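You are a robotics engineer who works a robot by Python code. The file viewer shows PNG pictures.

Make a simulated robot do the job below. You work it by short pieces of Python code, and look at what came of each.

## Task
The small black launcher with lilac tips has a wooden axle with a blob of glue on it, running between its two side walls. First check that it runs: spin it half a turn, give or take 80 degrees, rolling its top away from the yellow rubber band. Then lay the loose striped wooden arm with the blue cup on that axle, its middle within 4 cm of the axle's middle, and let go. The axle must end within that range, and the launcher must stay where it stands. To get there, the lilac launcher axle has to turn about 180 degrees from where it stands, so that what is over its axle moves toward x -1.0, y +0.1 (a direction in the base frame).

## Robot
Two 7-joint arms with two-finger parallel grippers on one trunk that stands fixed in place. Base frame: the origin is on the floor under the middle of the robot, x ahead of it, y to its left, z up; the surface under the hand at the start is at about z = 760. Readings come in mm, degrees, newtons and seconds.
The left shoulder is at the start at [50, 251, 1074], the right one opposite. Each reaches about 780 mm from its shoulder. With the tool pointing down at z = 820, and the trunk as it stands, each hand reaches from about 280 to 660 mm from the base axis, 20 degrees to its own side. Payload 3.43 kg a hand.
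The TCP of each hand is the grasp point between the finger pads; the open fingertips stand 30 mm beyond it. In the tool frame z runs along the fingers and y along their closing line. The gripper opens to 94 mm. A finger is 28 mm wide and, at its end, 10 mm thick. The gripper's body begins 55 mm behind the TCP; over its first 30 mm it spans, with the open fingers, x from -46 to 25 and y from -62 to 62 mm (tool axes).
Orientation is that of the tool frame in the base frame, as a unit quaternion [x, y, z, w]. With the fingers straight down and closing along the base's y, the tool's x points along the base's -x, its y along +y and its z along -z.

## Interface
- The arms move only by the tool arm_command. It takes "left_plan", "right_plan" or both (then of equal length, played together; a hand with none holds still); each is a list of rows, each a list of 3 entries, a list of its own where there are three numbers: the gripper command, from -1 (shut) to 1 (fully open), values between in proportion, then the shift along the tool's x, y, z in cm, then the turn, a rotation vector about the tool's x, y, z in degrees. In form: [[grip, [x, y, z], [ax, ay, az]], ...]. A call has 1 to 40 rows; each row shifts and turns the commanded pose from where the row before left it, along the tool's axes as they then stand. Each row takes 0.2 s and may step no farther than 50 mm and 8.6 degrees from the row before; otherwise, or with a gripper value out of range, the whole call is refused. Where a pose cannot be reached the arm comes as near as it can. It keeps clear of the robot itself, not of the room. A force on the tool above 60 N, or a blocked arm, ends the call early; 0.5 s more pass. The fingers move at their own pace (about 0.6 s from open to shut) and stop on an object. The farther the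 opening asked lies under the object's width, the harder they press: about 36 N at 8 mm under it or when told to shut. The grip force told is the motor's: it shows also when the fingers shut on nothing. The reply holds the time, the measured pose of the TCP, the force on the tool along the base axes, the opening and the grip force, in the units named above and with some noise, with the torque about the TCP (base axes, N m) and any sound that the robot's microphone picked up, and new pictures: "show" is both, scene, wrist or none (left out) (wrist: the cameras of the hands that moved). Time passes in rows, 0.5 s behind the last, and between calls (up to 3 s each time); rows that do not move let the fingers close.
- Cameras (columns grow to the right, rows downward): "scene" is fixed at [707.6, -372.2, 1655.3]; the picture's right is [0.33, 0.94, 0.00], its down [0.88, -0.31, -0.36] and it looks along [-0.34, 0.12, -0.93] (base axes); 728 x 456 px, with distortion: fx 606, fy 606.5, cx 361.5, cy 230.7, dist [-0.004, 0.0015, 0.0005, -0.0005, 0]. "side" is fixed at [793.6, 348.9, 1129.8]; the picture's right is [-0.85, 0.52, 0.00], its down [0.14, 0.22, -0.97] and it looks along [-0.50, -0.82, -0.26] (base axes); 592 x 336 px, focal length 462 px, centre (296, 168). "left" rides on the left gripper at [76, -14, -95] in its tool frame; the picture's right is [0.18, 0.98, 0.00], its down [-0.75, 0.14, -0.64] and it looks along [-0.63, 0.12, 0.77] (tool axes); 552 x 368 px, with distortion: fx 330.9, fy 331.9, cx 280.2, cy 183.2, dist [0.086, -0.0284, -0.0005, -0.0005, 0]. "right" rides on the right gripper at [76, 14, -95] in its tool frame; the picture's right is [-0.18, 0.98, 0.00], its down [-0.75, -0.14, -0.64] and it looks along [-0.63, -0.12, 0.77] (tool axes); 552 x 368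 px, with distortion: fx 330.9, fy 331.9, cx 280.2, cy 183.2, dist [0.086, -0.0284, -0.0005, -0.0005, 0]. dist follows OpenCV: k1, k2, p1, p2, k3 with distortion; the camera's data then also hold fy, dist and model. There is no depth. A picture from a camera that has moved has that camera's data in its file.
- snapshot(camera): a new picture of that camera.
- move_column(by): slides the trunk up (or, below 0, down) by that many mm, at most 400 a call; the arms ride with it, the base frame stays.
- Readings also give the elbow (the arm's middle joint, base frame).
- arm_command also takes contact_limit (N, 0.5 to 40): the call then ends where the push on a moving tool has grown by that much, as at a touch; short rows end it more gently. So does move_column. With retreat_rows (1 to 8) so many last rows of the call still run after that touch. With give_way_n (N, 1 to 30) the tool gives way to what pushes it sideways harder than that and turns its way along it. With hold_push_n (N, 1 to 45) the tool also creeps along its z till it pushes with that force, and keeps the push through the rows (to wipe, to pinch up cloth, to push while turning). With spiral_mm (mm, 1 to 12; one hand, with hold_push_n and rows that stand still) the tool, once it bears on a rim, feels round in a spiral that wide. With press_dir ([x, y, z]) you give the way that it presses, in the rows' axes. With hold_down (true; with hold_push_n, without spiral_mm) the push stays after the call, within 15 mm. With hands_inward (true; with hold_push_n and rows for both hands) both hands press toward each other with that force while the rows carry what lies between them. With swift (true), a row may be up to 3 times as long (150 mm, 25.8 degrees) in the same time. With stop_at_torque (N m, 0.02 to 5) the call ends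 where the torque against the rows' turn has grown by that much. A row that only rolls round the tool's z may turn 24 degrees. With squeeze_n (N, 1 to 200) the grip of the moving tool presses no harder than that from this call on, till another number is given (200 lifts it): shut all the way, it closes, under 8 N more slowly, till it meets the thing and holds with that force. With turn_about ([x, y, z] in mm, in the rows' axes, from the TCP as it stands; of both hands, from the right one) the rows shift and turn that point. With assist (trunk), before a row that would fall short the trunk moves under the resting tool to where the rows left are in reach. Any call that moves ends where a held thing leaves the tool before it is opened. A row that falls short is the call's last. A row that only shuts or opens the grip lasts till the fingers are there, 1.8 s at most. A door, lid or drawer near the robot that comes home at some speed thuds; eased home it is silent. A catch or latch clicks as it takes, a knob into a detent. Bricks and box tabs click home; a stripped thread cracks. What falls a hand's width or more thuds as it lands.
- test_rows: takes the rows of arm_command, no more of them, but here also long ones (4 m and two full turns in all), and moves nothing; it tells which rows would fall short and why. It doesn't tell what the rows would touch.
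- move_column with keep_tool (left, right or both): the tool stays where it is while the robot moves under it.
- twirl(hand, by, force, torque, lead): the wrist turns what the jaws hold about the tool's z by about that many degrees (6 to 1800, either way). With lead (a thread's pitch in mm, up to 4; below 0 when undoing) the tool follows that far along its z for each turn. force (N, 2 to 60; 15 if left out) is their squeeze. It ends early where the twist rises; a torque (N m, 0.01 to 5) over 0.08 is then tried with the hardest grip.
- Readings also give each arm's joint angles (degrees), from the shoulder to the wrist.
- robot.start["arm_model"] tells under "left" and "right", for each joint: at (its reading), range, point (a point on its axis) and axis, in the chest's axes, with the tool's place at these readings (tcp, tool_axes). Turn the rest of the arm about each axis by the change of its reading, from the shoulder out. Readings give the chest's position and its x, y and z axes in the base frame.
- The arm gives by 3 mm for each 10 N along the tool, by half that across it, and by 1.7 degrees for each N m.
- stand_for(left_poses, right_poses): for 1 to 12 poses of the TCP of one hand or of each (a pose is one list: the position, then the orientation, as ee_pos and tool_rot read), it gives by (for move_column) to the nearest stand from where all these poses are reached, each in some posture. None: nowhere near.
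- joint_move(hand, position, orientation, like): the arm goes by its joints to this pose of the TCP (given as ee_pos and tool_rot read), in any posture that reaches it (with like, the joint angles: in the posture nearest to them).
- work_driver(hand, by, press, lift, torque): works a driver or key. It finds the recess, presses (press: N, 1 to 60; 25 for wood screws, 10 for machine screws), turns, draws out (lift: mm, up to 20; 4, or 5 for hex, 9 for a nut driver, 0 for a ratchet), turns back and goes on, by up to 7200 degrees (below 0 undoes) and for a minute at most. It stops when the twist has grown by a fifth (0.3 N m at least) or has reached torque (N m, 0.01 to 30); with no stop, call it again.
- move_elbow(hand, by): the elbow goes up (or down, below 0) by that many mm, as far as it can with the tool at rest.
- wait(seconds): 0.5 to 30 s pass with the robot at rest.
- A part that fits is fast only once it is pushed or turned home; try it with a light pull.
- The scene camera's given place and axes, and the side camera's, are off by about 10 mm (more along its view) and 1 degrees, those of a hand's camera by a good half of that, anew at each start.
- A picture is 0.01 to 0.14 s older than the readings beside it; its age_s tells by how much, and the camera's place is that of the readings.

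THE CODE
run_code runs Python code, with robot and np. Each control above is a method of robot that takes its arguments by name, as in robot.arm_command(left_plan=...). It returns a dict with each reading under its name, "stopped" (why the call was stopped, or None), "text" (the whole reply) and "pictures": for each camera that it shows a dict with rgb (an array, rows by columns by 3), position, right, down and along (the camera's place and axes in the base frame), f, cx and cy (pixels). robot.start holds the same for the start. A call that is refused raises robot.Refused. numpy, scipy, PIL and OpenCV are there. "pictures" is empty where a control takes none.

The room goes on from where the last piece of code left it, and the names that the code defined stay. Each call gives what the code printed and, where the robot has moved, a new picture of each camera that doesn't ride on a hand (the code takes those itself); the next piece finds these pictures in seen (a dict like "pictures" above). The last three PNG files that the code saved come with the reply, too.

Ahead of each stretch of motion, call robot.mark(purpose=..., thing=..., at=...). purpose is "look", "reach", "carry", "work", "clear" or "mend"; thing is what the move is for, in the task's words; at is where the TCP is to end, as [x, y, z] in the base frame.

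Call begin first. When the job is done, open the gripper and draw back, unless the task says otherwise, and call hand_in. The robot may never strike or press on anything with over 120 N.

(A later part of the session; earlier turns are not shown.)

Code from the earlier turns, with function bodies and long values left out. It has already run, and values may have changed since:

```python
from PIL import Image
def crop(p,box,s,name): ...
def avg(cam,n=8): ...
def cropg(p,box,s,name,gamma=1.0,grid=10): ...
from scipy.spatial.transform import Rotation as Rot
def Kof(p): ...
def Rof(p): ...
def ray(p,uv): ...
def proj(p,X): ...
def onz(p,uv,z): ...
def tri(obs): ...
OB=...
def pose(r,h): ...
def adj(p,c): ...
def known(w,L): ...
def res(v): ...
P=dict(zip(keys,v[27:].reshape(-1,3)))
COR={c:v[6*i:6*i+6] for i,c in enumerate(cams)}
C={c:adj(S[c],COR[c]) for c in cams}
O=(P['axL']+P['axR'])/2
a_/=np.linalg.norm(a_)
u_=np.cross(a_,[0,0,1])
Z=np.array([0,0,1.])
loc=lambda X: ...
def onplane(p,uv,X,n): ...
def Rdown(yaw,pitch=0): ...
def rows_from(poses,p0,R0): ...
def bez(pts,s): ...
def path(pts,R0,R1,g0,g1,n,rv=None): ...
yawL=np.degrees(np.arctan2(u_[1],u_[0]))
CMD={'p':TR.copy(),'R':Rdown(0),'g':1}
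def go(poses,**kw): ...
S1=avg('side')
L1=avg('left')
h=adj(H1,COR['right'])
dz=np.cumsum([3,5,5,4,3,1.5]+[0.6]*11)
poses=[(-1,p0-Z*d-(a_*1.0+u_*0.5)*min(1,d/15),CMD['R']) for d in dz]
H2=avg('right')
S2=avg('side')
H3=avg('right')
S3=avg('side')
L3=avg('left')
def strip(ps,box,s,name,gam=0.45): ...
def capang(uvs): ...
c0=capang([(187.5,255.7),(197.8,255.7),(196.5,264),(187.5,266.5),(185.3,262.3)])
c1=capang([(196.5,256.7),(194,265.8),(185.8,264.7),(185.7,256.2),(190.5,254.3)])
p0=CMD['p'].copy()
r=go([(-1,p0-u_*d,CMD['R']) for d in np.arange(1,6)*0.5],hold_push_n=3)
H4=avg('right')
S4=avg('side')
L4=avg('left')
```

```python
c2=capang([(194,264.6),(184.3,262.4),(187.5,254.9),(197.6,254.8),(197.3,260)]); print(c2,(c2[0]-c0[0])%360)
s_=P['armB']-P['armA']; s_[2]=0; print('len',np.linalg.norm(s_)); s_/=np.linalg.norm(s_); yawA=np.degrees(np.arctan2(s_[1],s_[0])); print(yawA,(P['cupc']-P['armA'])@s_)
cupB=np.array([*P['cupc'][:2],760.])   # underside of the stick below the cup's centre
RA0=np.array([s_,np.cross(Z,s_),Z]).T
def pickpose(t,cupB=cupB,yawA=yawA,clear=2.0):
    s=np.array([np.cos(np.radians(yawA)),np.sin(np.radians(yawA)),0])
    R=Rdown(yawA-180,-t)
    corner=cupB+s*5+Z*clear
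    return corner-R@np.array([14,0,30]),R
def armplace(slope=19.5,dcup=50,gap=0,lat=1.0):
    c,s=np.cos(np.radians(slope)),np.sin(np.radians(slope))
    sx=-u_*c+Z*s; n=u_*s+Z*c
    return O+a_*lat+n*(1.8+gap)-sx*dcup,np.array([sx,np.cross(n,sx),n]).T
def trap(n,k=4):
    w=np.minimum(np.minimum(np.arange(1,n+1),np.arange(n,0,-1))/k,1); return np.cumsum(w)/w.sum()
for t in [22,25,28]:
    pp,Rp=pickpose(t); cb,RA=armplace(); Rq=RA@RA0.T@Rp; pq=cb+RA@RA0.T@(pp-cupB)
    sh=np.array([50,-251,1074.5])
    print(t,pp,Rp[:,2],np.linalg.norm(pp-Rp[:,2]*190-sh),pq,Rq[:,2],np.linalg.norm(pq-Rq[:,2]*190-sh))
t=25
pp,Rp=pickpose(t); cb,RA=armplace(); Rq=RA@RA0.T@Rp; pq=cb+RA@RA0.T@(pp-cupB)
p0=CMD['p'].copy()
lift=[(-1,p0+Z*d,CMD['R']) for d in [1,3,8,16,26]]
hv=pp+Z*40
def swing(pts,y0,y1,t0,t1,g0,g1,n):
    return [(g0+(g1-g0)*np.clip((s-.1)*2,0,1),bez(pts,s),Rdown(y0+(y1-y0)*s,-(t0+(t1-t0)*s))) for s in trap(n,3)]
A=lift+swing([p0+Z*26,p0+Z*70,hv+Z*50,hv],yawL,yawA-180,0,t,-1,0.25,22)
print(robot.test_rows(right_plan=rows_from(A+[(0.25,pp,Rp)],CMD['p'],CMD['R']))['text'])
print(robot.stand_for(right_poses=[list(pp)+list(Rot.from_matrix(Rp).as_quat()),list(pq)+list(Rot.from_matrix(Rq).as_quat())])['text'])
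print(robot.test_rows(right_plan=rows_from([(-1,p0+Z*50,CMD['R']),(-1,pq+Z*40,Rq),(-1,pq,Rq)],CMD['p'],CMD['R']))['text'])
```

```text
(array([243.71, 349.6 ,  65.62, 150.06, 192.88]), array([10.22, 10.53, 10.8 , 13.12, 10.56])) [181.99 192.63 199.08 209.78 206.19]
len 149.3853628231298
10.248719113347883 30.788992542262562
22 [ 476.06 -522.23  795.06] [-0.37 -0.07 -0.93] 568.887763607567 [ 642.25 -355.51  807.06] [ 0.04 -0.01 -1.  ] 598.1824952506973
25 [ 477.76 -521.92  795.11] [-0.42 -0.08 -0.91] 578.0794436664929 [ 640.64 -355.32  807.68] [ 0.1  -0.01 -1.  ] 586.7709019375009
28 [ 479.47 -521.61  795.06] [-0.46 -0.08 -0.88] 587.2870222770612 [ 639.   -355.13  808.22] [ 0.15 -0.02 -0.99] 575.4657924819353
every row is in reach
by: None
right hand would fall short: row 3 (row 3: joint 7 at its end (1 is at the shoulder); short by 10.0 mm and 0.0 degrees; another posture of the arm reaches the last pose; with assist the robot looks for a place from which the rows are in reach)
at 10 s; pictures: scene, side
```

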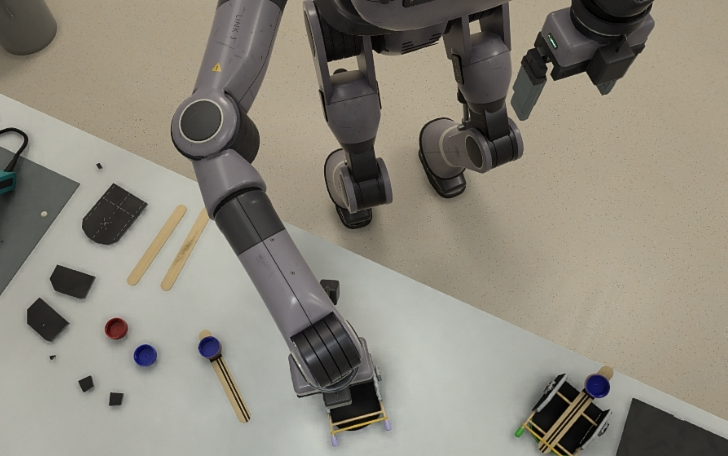

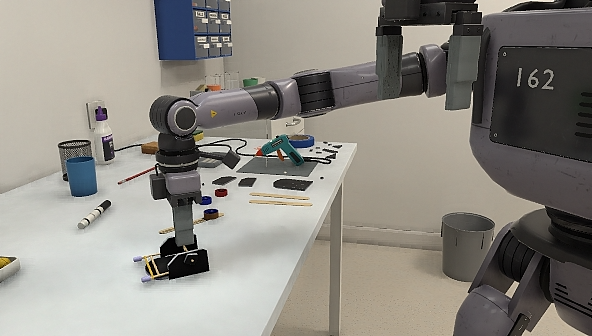

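```python
def pickpose(t,phi,cupB=cupB,yawA=yawA,clear=2.0):
    s=np.array([np.cos(np.radians(yawA+phi)),np.sin(np.radians(yawA+phi)),0])
    R=Rdown(yawA-180+phi,-t)
    corner=cupB+s*5+Z*clear
    return corner-R@np.array([14,0,30]),R
for t,phi,sl,dc in [(24,-8,17,48),(25,-8,17,48),(24,-12,17,48),(26,-8,19.5,48),(25,-8,19.5,48),(27,-8,19.5,48)]:
    pp,Rp=pickpose(t,phi); cb,RA=armplace(sl,dc); Rq=RA@RA0.T@Rp; pq=cb+RA@RA0.T@(pp-cupB)
    print(t,phi,sl,dc,np.linalg.norm(pp-Rp[:,2]*190-sh),np.linalg.norm(pq-Rq[:,2]*190-sh))
    hv=pp+Z*40
    A=lift+swing([p0+Z*26,p0+Z*70,hv+Z*50,hv],yawL,yawA-180+phi,0,t,-1,0.25,23)
    A+=[(0.25,pp,Rp),(-1,pp+Z*50,Rp),(-1,(pp+pq)/2+Z*80,Rdown(-95,-15)),(-1,pq+Z*40,Rq),(-1,pq,Rq),(-1,pq-Z*3,Rq)]
    print('   ',robot.test_rows(right_plan=rows_from(A,CMD['p'],CMD['R']))['text'])
```

```text
24 -8 17 48 581.2463094221399 579.5409550793134
    every row is in reach
25 -8 17 48 584.5519354772553 575.7868656824967
    every row is in reach
24 -12 17 48 583.9245354894438 580.3157221585125
    every row is in reach
26 -8 19.5 48 587.8548753423007 581.2678368567663
    every row is in reach
25 -8 19.5 48 584.5519354772553 585.0395092137555
    every row is in reach
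27 -8 19.5 48 591.1541763619007 577.5093938974434
    right hand would fall short: row 29 (row 29: the arm is stretched; short by 17.0 mm and 0.0 degrees; another posture of the arm reaches the last pose; with assist the robot looks for a place from which the rows are in reach)
at 10 s; pictures: scene, side
```

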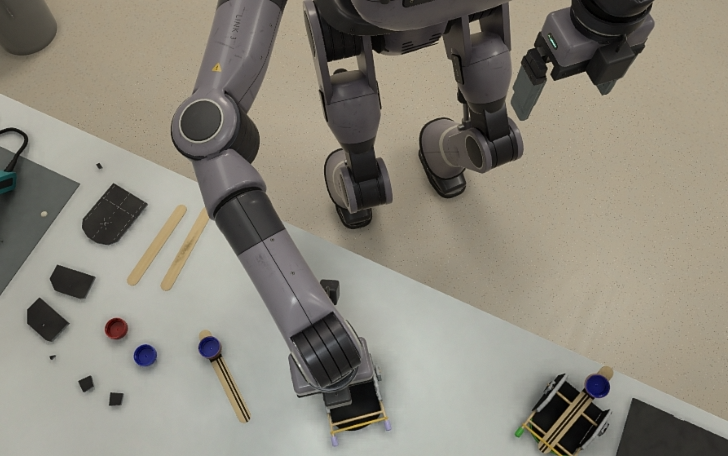

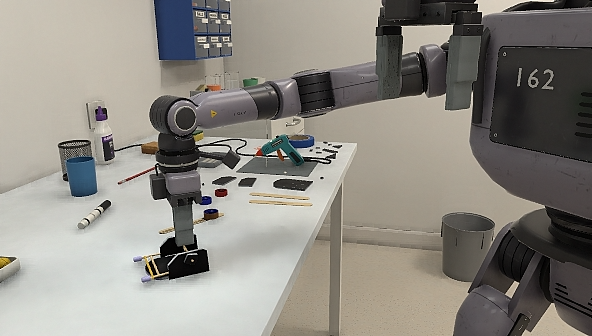

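```python
t,phi=24.5,-8
pp,Rp=pickpose(t,phi); hv=pp+Z*30
p0=CMD['p'].copy()
robot.mark(purpose='clear',thing='wooden axle of the lilac launcher',at=list(map(float,p0+Z*26)))
r=go(lift)
robot.mark(purpose='reach',thing='loose striped wooden arm with the blue cup',at=list(map(float,pp)))
A=swing([p0+Z*26,p0+Z*60,hv+Z*50,hv],yawL,yawA-180+phi,0,t,-1,0.2,23)
print(max(np.linalg.norm(x[2]) for x in rows_from(A,CMD['p'],CMD['R'])))
r=go(A)
H5=avg('right'); S5=avg('side'); C5=avg('scene'); r5=r
cropg(H5,(0,0,552,368),2.2,'a.png',0.7,grid=50)
strip([S1,S4,S5],(178,246,210,274),14,'b.png')
cropg(S5,(150,150,250,240),10,'c.png',0.7)
```

```text
stopped None t 11.5 pos [ 582.  -368.7  842.8] err [ 1.04 -0.23 -1.6 ] roterr [-0.12 -0.11 -0.09] F [0.4, -0.4, 0.0] w 0.0 28.4 J [78.6, 36.7, -73.7, 51.0, -103.0, 91.5, -160.3]
8.229463875747696
stopped None t 16.5 pos [ 478.6 -522.4  825.3] err [1.05 0.22 0.2 ] roterr [-0.19  0.09  0.14] F [0.6, -0.3, -0.6] w 56.4 0.0 J [76.0, 40.9, -69.8, 28.7, -111.7, 109.4, -16.9]
at 16 s; pictures: scene, side, a.png, b.png, c.png
```

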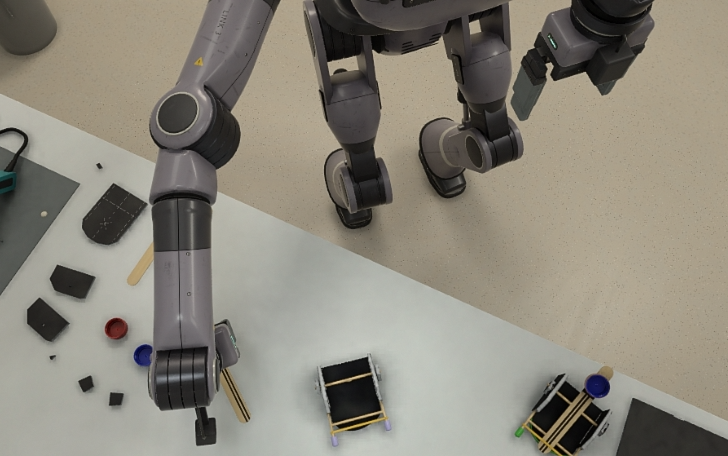

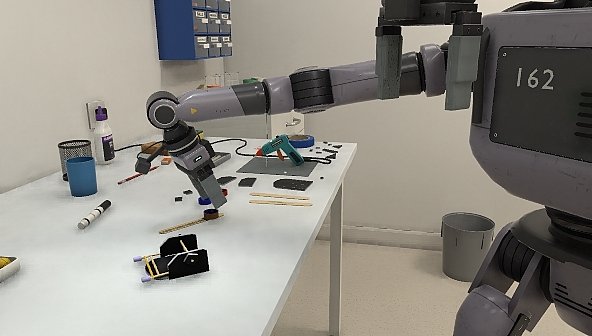

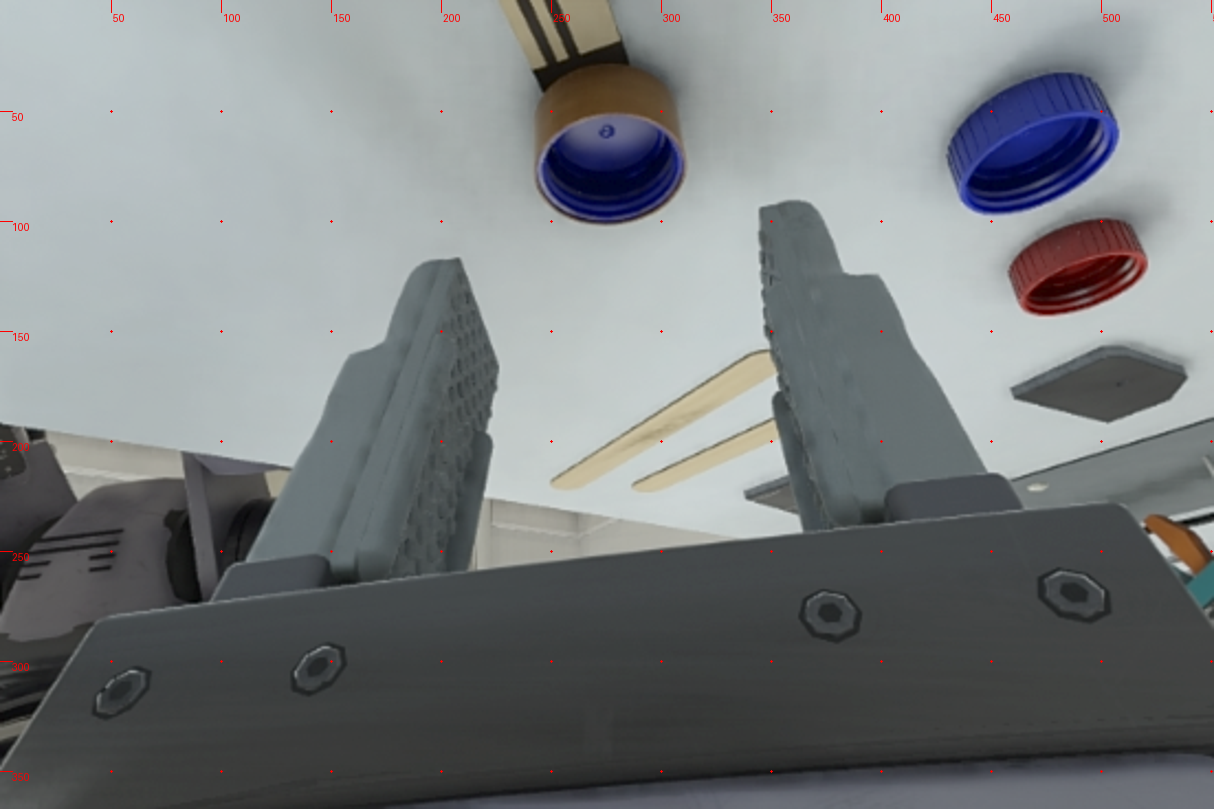

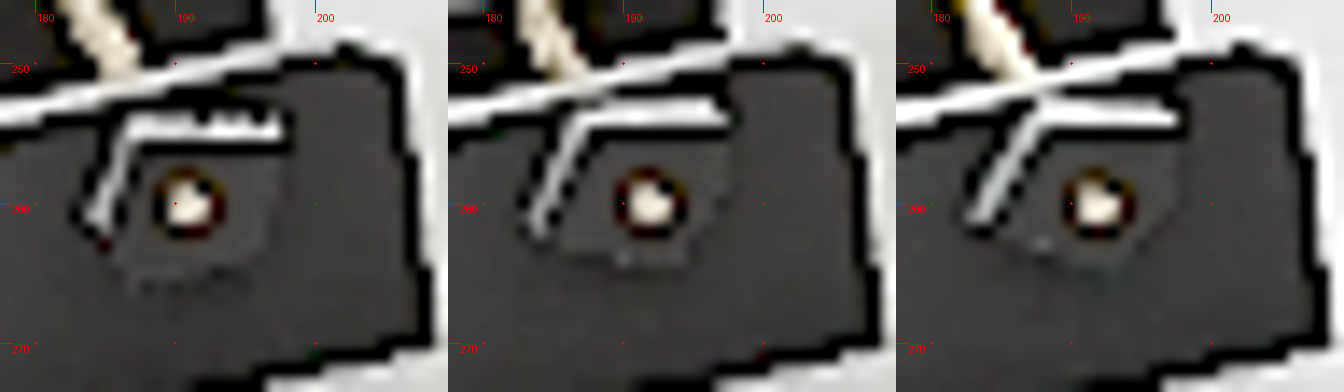

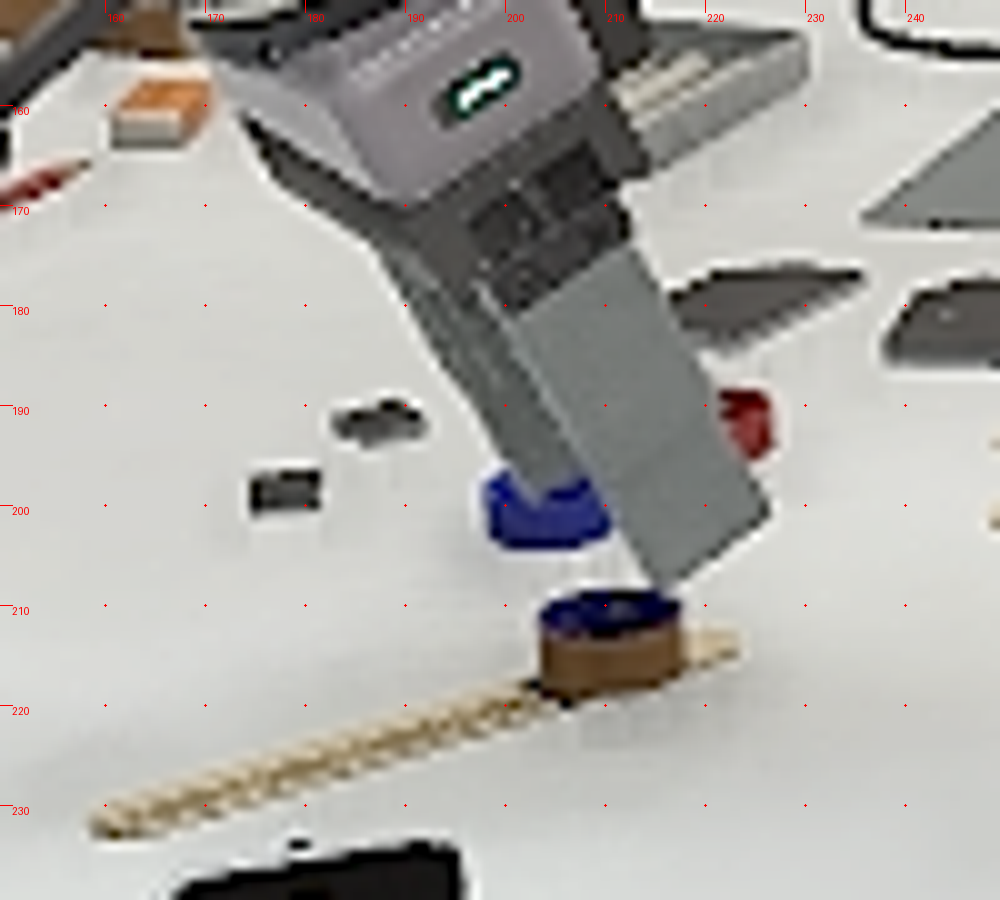

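```python
h=adj(H5,COR['right'])
print('pred',proj(h,P['cupc']),proj(h,P['cup']),proj(h,P['blue']),proj(h,P['red']))
print(tri([(h,(275,59)),(C['right'],OB['cupc']['right']),(C['scene'],OB['cupc']['scene'])]))
print(tri([(h,(276.7,77.5)),(C['right'],OB['cup']['right']),(C['scene'],OB['cup']['scene'])]))
rim=np.array([onz(h,uv,774.5) for uv in [(243,78),(311,73),(276,101),(276,51)]]); print(rim)
p,R=pose(r5,'right')
print('corners pred',proj(h,p+R@[14,-28.2,30]),proj(h,p+R@[14,28.2,30]),'seen (208,116.5) (344.5,93)')
zc=(p+R@[14,0,30])[2]; print(zc,onz(h,(208,116.5),zc),onz(h,(344.5,93),zc))
print(proj(C['side'],[p+R@[14,-33,30],p+R@[-14,-33,30]]))
cropg(H5,(200,0,380,125),6,'a.png',0.7)
```

```text
pred [[276.95  56.22]] [[279.45  76.34]] [[473.54  72.73]] [[493.99 127.23]]
(array([ 472.69, -522.28,  763.  ]), [array([ 1.04, -0.65]), array([0.42, 0.23]), array([-0.02, -0.34])])
(array([ 473.  , -522.54,  774.58]), [array([ 1.64, -0.39]), array([0.51, 0.2 ]), array([ 0.1 , -0.29])])
[[ 475.48 -506.98  774.5 ]
 [ 472.41 -537.19  774.5 ]
 [ 457.33 -519.36  774.5 ]
 [ 487.37 -523.43  774.5 ]]
corners pred [[213.43 110.79]] [[349.12  87.79]] seen (208,116.5) (344.5,93)
792.1951490202272 [ 474.6  -490.98  792.2 ] [ 477.22 -549.02  792.2 ]
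[[214.03 208.18]
 [225.14 200.33]]
at 16 s; pictures: a.png
```

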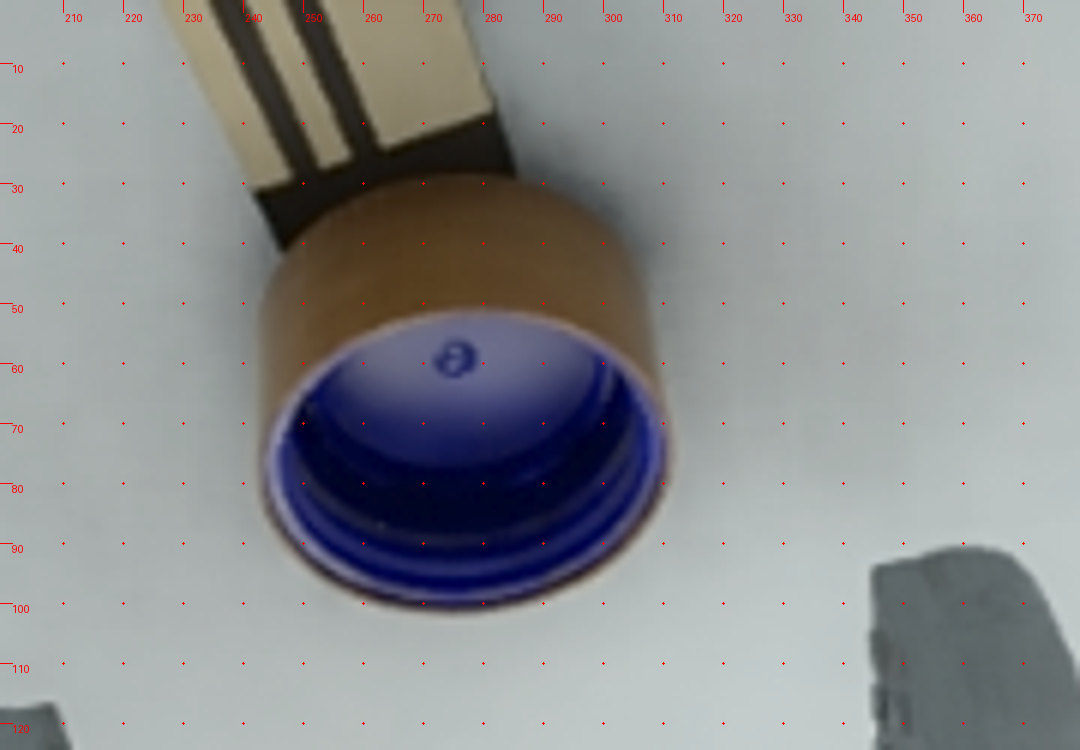

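```python
pp=pp+np.array([0.5,-1.3,0]); p0=CMD['p'].copy()
ss=np.cumsum([3,5,5,5,5,3.5,2,1,.5])/30
r=go([(0.2-0.3*min(1,s*1.2),p0+(pp-p0)*s,Rp) for s in ss],contact_limit=4)
if r['stopped'] is None:
    r=go([(-1,pp,Rp)],squeeze_n=12)
H6=avg('right'); S6=avg('side'); r6=r
cropg(H6,(0,0,552,368),2.2,'a.png',0.7,grid=50)
cropg(S6,(150,160,250,240),10,'c.png',0.7)
```

```text
stopped None t 18.4 pos [ 477.9 -523.5  794.7] err [-0.15  0.42 -0.4 ] roterr [-0.08  0.1   0.11] F [0.3, -0.4, 0.1] w 43.4 0.1 J [74.7, 36.4, -70.6, 19.2, -112.3, 104.7, -21.1]
stopped None t 20.0 pos [ 479.2 -522.5  795.7] err [1.15 1.42 0.6 ] roterr [-0.19  0.09  0.14] F [-0.3, 1.2, 0.5] w 30.4 10.5 J [74.6, 36.4, -70.6, 19.3, -112.3, 104.7, -20.9]
at 20 s; pictures: scene, side, a.png, c.png
```

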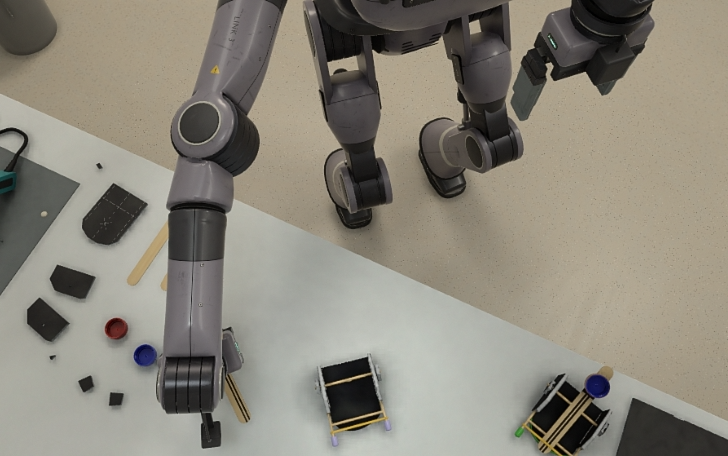

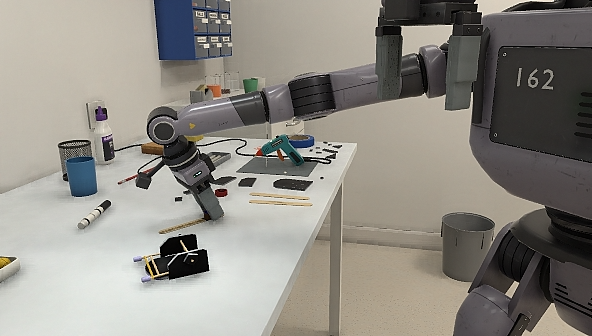

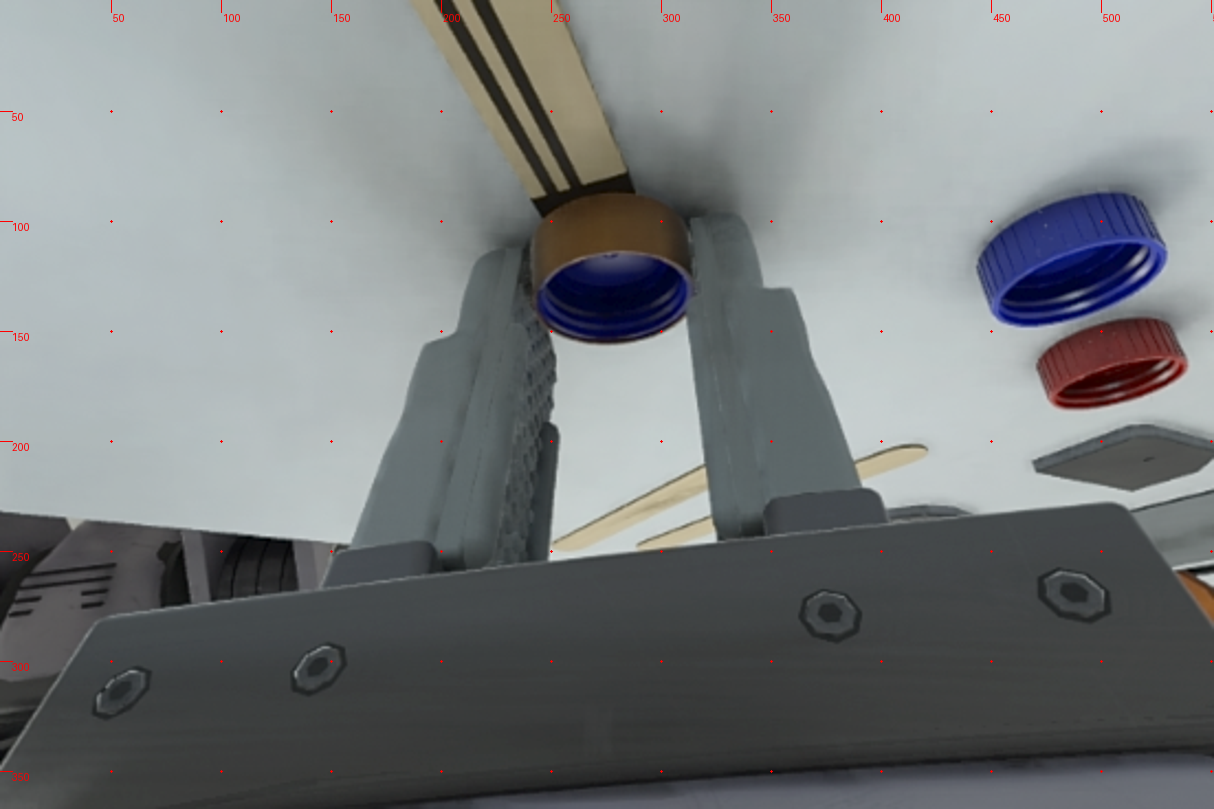

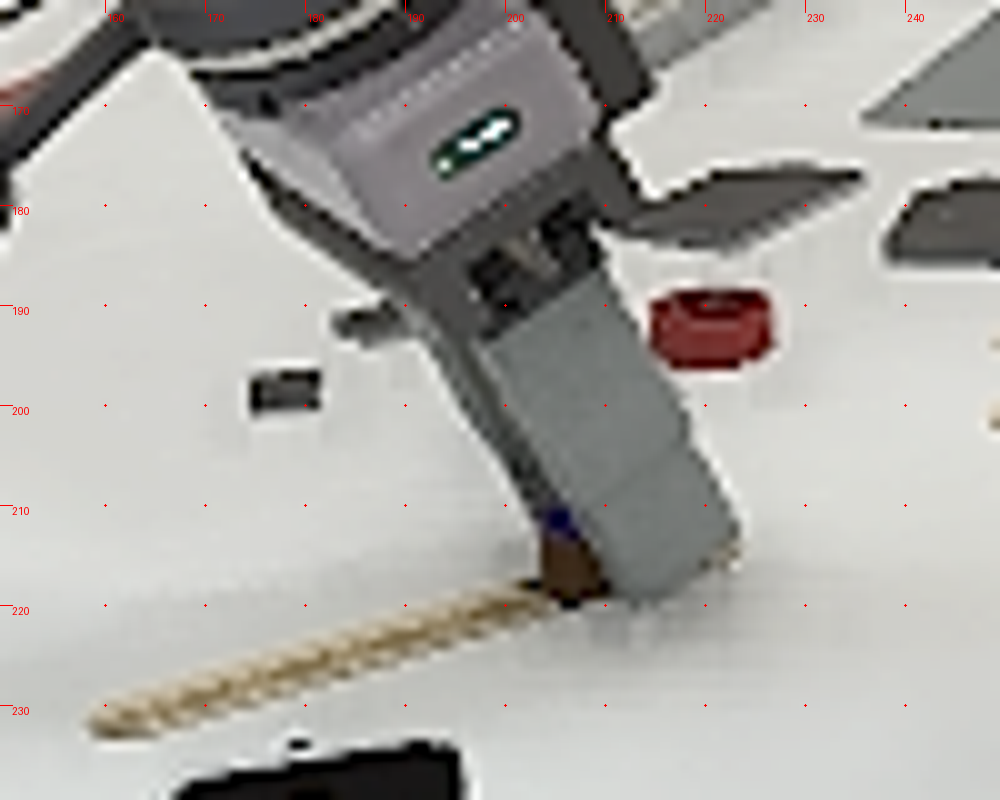

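```python
def placepose(sl,dc,gap,lat=1.0):
    cb,RA=armplace(sl,dc,gap,lat); return cb+RA@RA0.T@(pp-cupB),RA@RA0.T@Rp
def armpts(p,R):
    L=np.array([[x,y,0] for x in np.linspace(-31,119,31) for y in (-9,9)])
    return p+(R@Rp.T@((RA0@L.T).T+cupB-pp).T).T
ph,Rh=placepose(18,48,0); ph=ph+Z*14
B=[(-1,pp+Z*d,Rp) for d in [2,7,15]]
yaw1=yawL+180
for s in trap(23,3):
    RAs=(Rot.from_euler('z',yawA+(yaw1-yawA)*s,degrees=True)*Rot.from_euler('y',-18*s,degrees=True)).as_matrix()
    B.append((-1,None,RAs@RA0.T@Rp))
n=23; w=np.minimum(1,np.arange(n,0,-1)/5.); w[:2]=[.8,.9]; sp=np.cumsum(w)/w.sum()
pts=[pp+Z*15,pp+Z*95,ph+Z*75,ph]
for i,s in enumerate(sp): B[3+i]=(-1,bez(pts,s),B[3+i][2])
mn=[]
for g,p,R in B:
    q=np.array([loc(x) for x in armpts(p,R)]); m=(q[:,0]>-45)&(q[:,0]<50)&(abs(q[:,1])>24)&(abs(q[:,1])<65)
    mn.append(q[m,2].min()-14 if m.any() else 99)
print(np.array(mn))
rows=rows_from(B,CMD['p'],CMD['R']); tr=robot.test_rows(right_plan=rows)['text']; print(tr,max(np.linalg.norm(x[2]) for x in rows))
if min(mn)>20 and tr.startswith('every'):
    robot.mark(purpose='carry',thing='loose striped wooden arm with the blue cup',at=list(map(float,ph-Z*14)))
    r=go(B)
    H7=avg('right'); S7=avg('side'); C7=avg('scene'); r7=r
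    cropg(H7,(0,0,552,368),2.2,'a.png',0.7,grid=50)
    cropg(S7,(125,200,240,290),10,'c.png',0.7)
```

```text
[99.   99.   99.   99.   99.   99.   99.   99.   29.8  35.14 38.46 40.72 42.15 41.46 39.24 35.5  29.25 24.42 19.46 14.55 26.28 19.08 15.46 99.   99.   99.  ]
every row is in reach 7.81262467755785
at 20 s; pictures: scene, side
```

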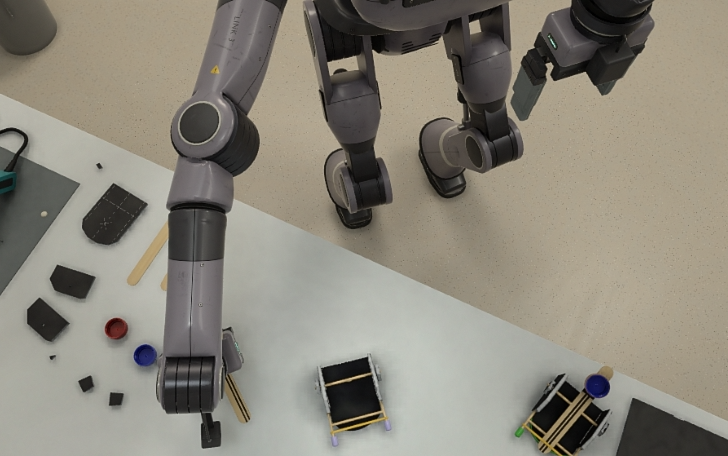

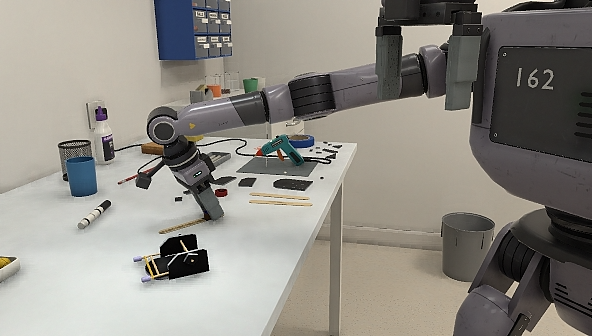

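```python
B+=[B[-1]]*2
n=25; w=np.minimum(1,np.arange(n,0,-1)/5.); w[:2]=[.8,.9]; sp=np.cumsum(w)/w.sum()
pts=[pp+Z*15,pp+Z*90,ph+Z*90,ph]
for i,s in enumerate(sp): B[3+i]=(-1,bez(pts,s),B[3+i][2])
mn=[]
for g,p,R in B:
    F=[p+R@[x,y,30] for x in(-14,14) for y in (-25,-15,15,25)]
    q=np.array([loc(x) for x in list(armpts(p,R))+F]); m=(q[:,0]>-45)&(q[:,0]<30)&(abs(q[:,1])>28)&(abs(q[:,1])<65)
    mn.append(q[m,2].min()-14 if m.any() else 99)
print(np.array(mn))
rows=rows_from(B,CMD['p'],CMD['R']); tr=robot.test_rows(right_plan=rows)['text']; print(tr,max(np.linalg.norm(x[2]) for x in rows))
if min(mn)>20 and tr.startswith('every'):
    robot.mark(purpose='carry',thing='loose striped wooden arm with the blue cup',at=list(map(float,ph-Z*14)))
    r=go(B)
    H7=avg('right'); S7=avg('side'); C7=avg('scene'); L7=avg('left'); r7=r
    cropg(H7,(0,0,552,368),2.2,'a.png',0.7,grid=50)
    cropg(S7,(125,200,240,290),10,'c.png',0.7)
```

```text
[99.   99.   99.   99.   99.   99.   99.   99.   27.54 33.19 37.98 41.51 44.41 45.38 45.79 44.04 40.85 36.18 32.22 31.75 29.3  27.8  99.   99.   99.   99.
 99.   99.  ]
every row is in reach 7.81262467755785
stopped None t 25.9 pos [ 639.7 -353.6  822.9] err [ 1.18 -0.56 -0.8 ] roterr [-0.07 -0.1   0.11] F [0.7, 0.3, -0.5] w 30.4 10.6 J [80.8, 21.6, -77.3, 26.7, -106.6, 80.9, -161.0]
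at 26 s; pictures: scene, side, a.png, c.png
```

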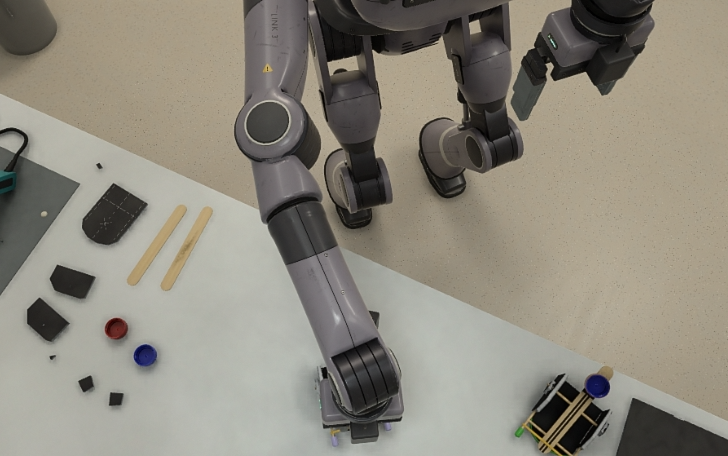

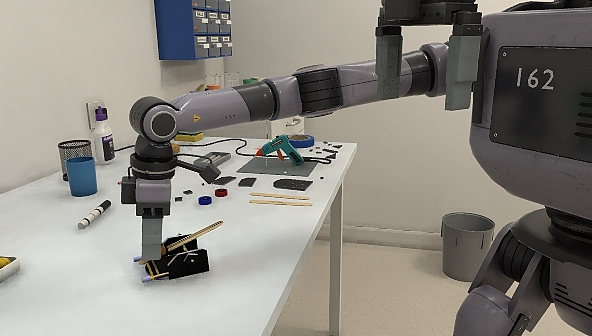

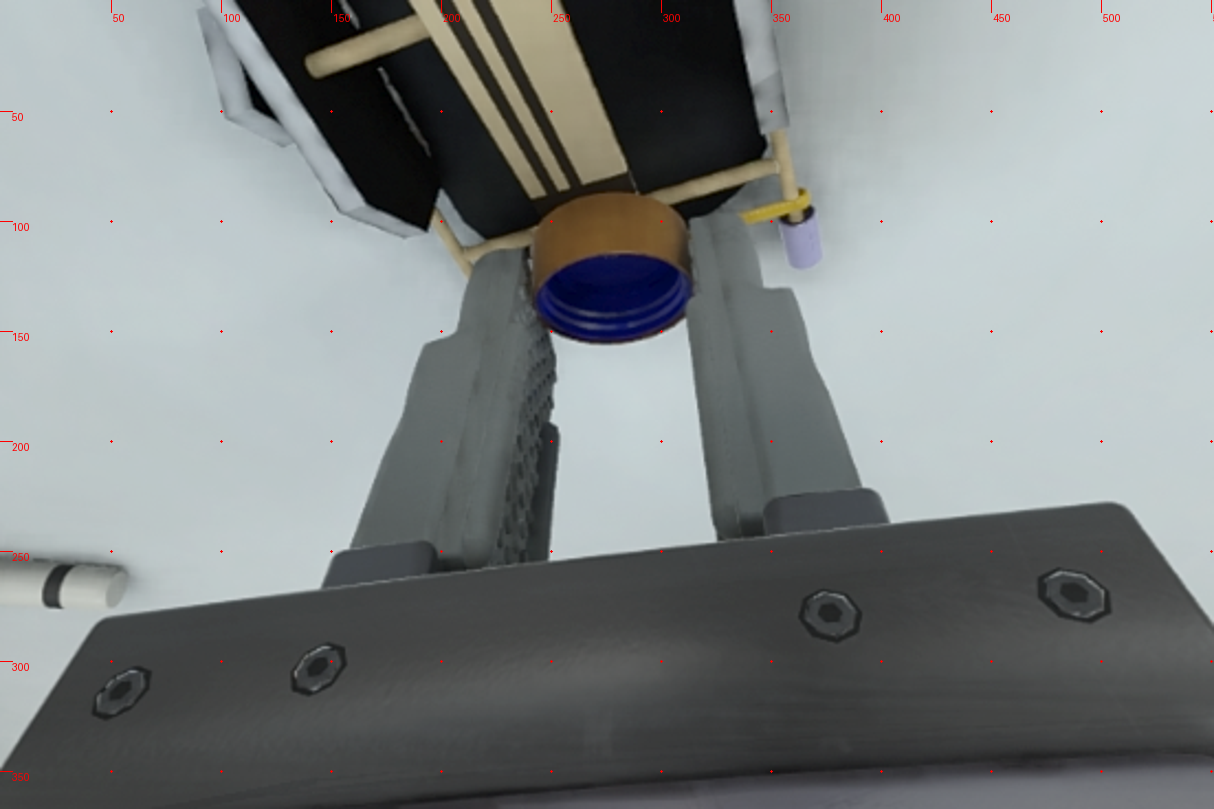

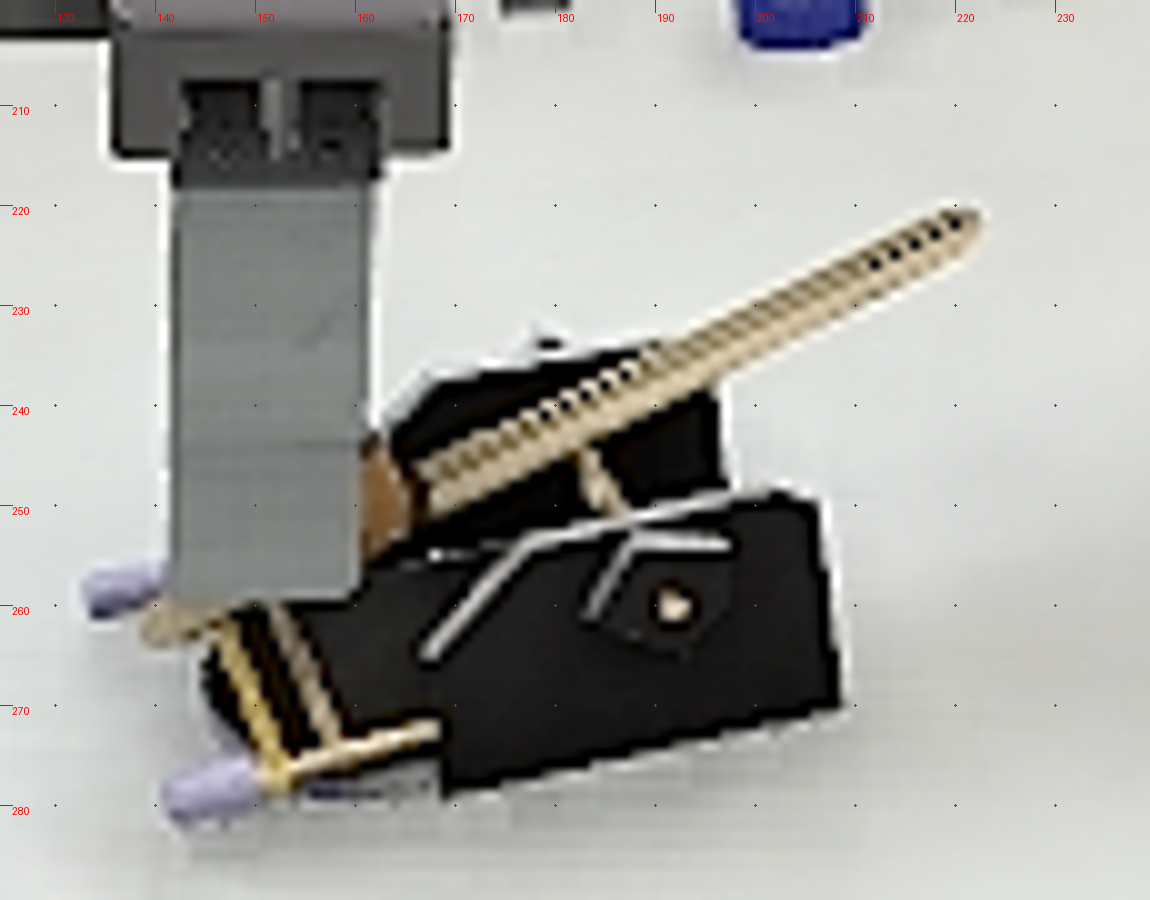

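```python
def armpt(x,y=0,z=1): return CMD['p']+CMD['R']@Rp.T@(RA0@np.array([x,y,z])+cupB-pp)
print(proj(C['side'],[armpt(-30.8),armpt(118.6)]),'seen (138.7,263) (222.4,221.2)')
print(loc(armpt(-30.8)),loc(armpt(118.6)))
for uv in [(138.7,263),(222.4,221.2)]: print(loc(onplane(C['side'],uv,O+a_,a_)))
h=adj(H7,COR['right'])
print(loc(onz(h,(141,29),788)),loc(onz(h,(355,74),770)),loc(onz(h,(210,117),770)))
print(loc(onz(h,(262.5,84),armpt(19,0,2)[2])),loc(onz(h,(219,0),armpt(57,0,2)[2])))
print(proj(C['left'],[armpt(118.6),armpt(60)]))
cropg(L7,(0,10,110,170),6,'a.png',0.7)
```

```text
[[137.87 262.1 ]
 [222.08 220.55]] seen (138.7,263) (222.4,221.2)
[75.81  1.   -7.69] [-66.28   1.    38.48]
[74.71  1.   -9.53]
[-66.77   1.    37.2 ]
[  0.31 -33.08   0.08] [ 50.1   38.83 -17.92] [ 52.23 -35.31 -17.92]
[28.21  3.7   8.65] [-5.78  3.77 20.4 ]
[[-51.83  61.56]
 [-24.27 102.09]]
at 26 s; pictures: a.png
```

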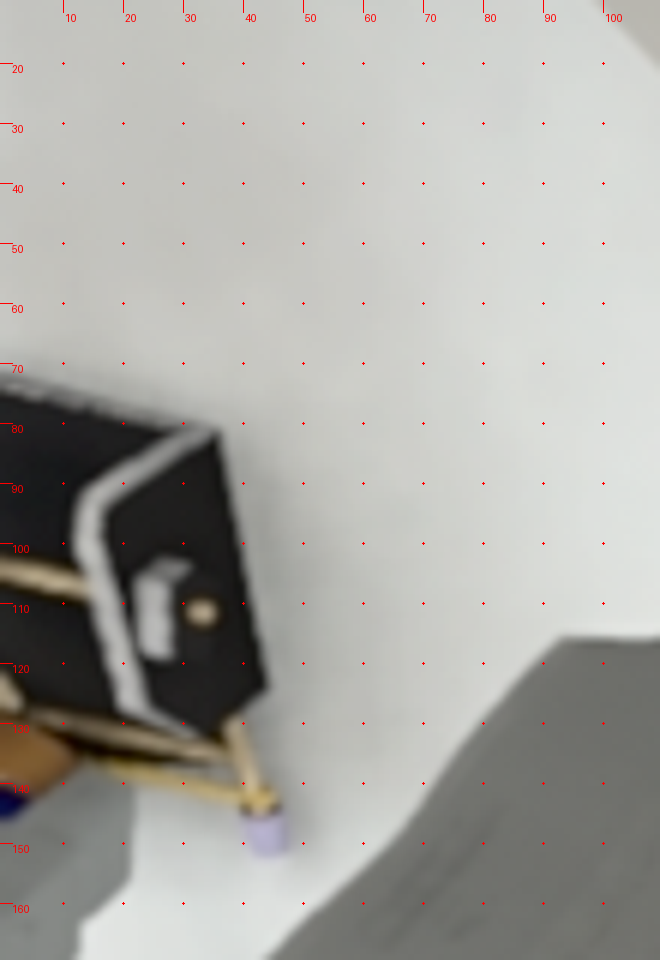

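```python
p0=CMD['p'].copy(); dz=np.cumsum([2,3,2.5,1.5,1]+[0.4]*10)
r=go([(-1,p0-Z*d-a_*1.5*min(1,d/9),CMD['R']) for d in dz],contact_limit=1.5); print(r['right_moment'])
H8=avg('right'); S8=avg('side'); r8=r
cropg(H8,(60,0,400,200),3.5,'a.png',0.7,grid=50)
cropg(S8,(125,200,240,290),10,'c.png',0.7)
```

```text
stopped stopped in row 11 (right hand): the force on the tool changed by as much as was asked; the commanded pose now lies on the row's line, as far along as the tool got t 28.6 pos [ 639.7 -355.   813.2] err [ 1.35 -0.47  3.5 ] roterr [-0.07 -0.1   0.11] F [-0.7, 0.1, 0.7] w 30.3 10.4 J [79.9, 21.3, -77.3, 25.8, -106.6, 79.7, -161.5]
[0.03, 0.01, -0.01]
at 29 s; pictures: scene, side, a.png, c.png
```

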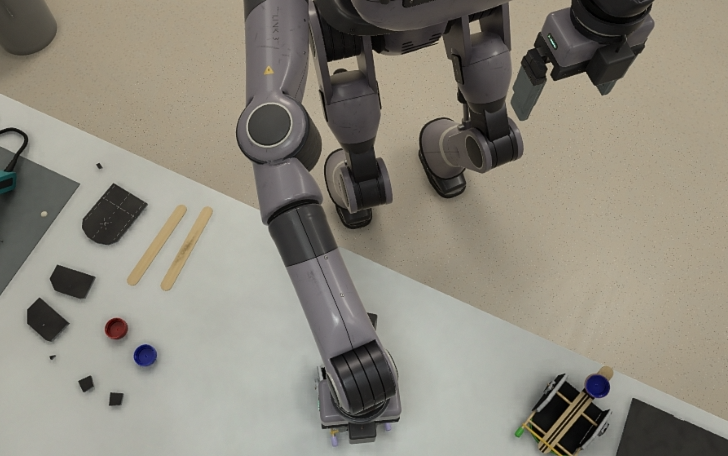

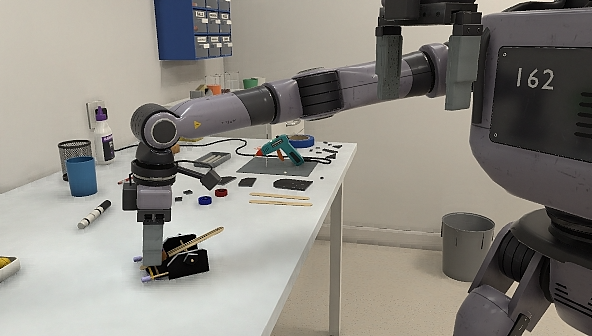

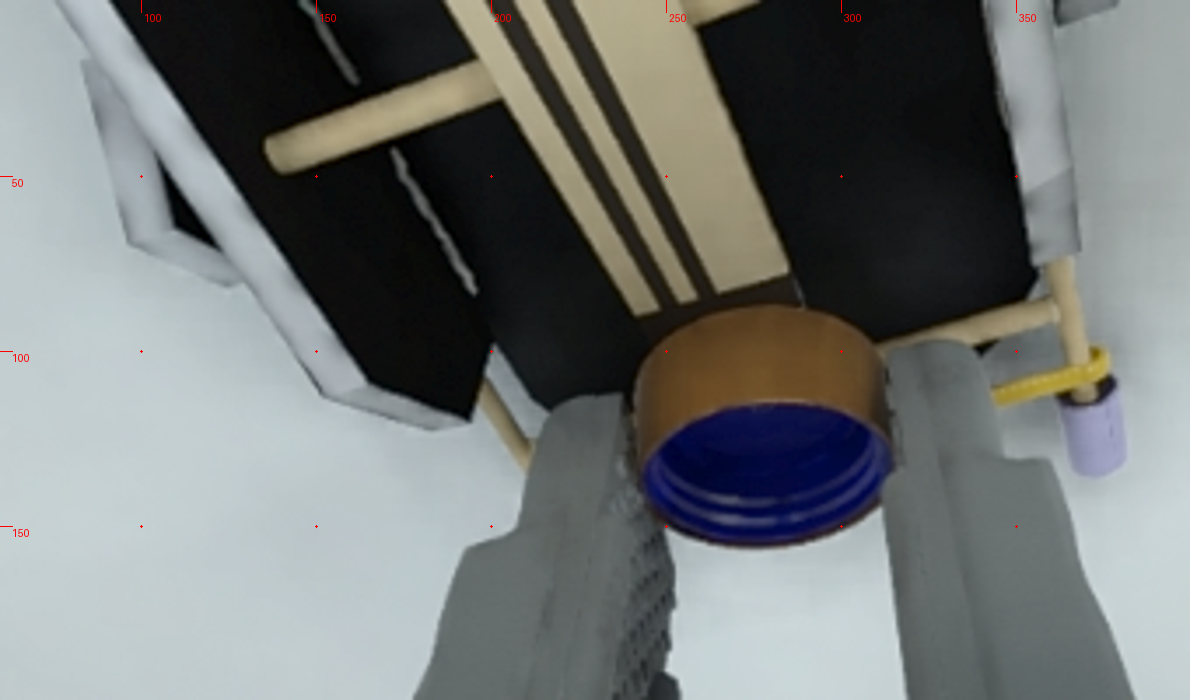

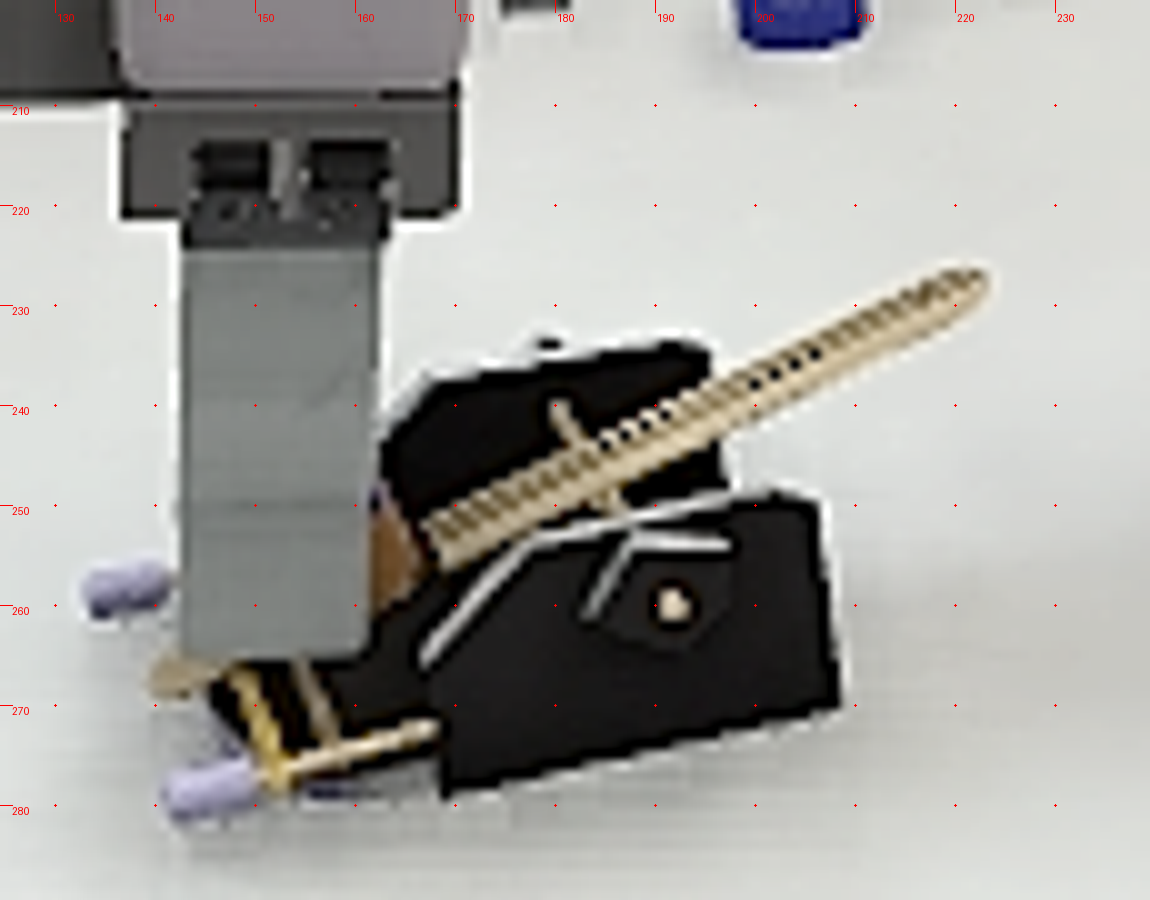

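```python
CMD['p'][2]=p0[2]-11.5
robot.mark(purpose='clear',thing='loose striped wooden arm with the blue cup',at=list(map(float,CMD['p'])))
r=go([(2*41/94-1,CMD['p'],CMD['R'])]); print(r['text'][-200:])
H9=avg('right'); S9=avg('side'); r9=r
cropg(H9,(60,0,400,200),3.5,'a.png',0.7,grid=50)
cropg(S9,(125,200,240,290),10,'c.png',0.7)
```

```text
stopped None t 29.3 pos [ 639.7 -355.1  813.2] err [ 1.35 -0.57  1.  ] roterr [-0.07 -0.1   0.11] F [-1.4, -1.0, 0.0] w 40.6 0.1 J [79.9, 21.3, -77.3, 25.8, -106.6, 79.7, -161.5]
ints allow a turn about the tool's z of: [330.0, -10.0]
trunk travel left (down, up): [-290.0, 142.0]
chest position: [0.4, 0.4, 1074.6]
chest axes: [[1.0, 0.0, 0.0], [0.0, 1.0, 0.0], [0.0, 0.0, 1.0]]
at 29 s; pictures: scene, side, a.png, c.png
```

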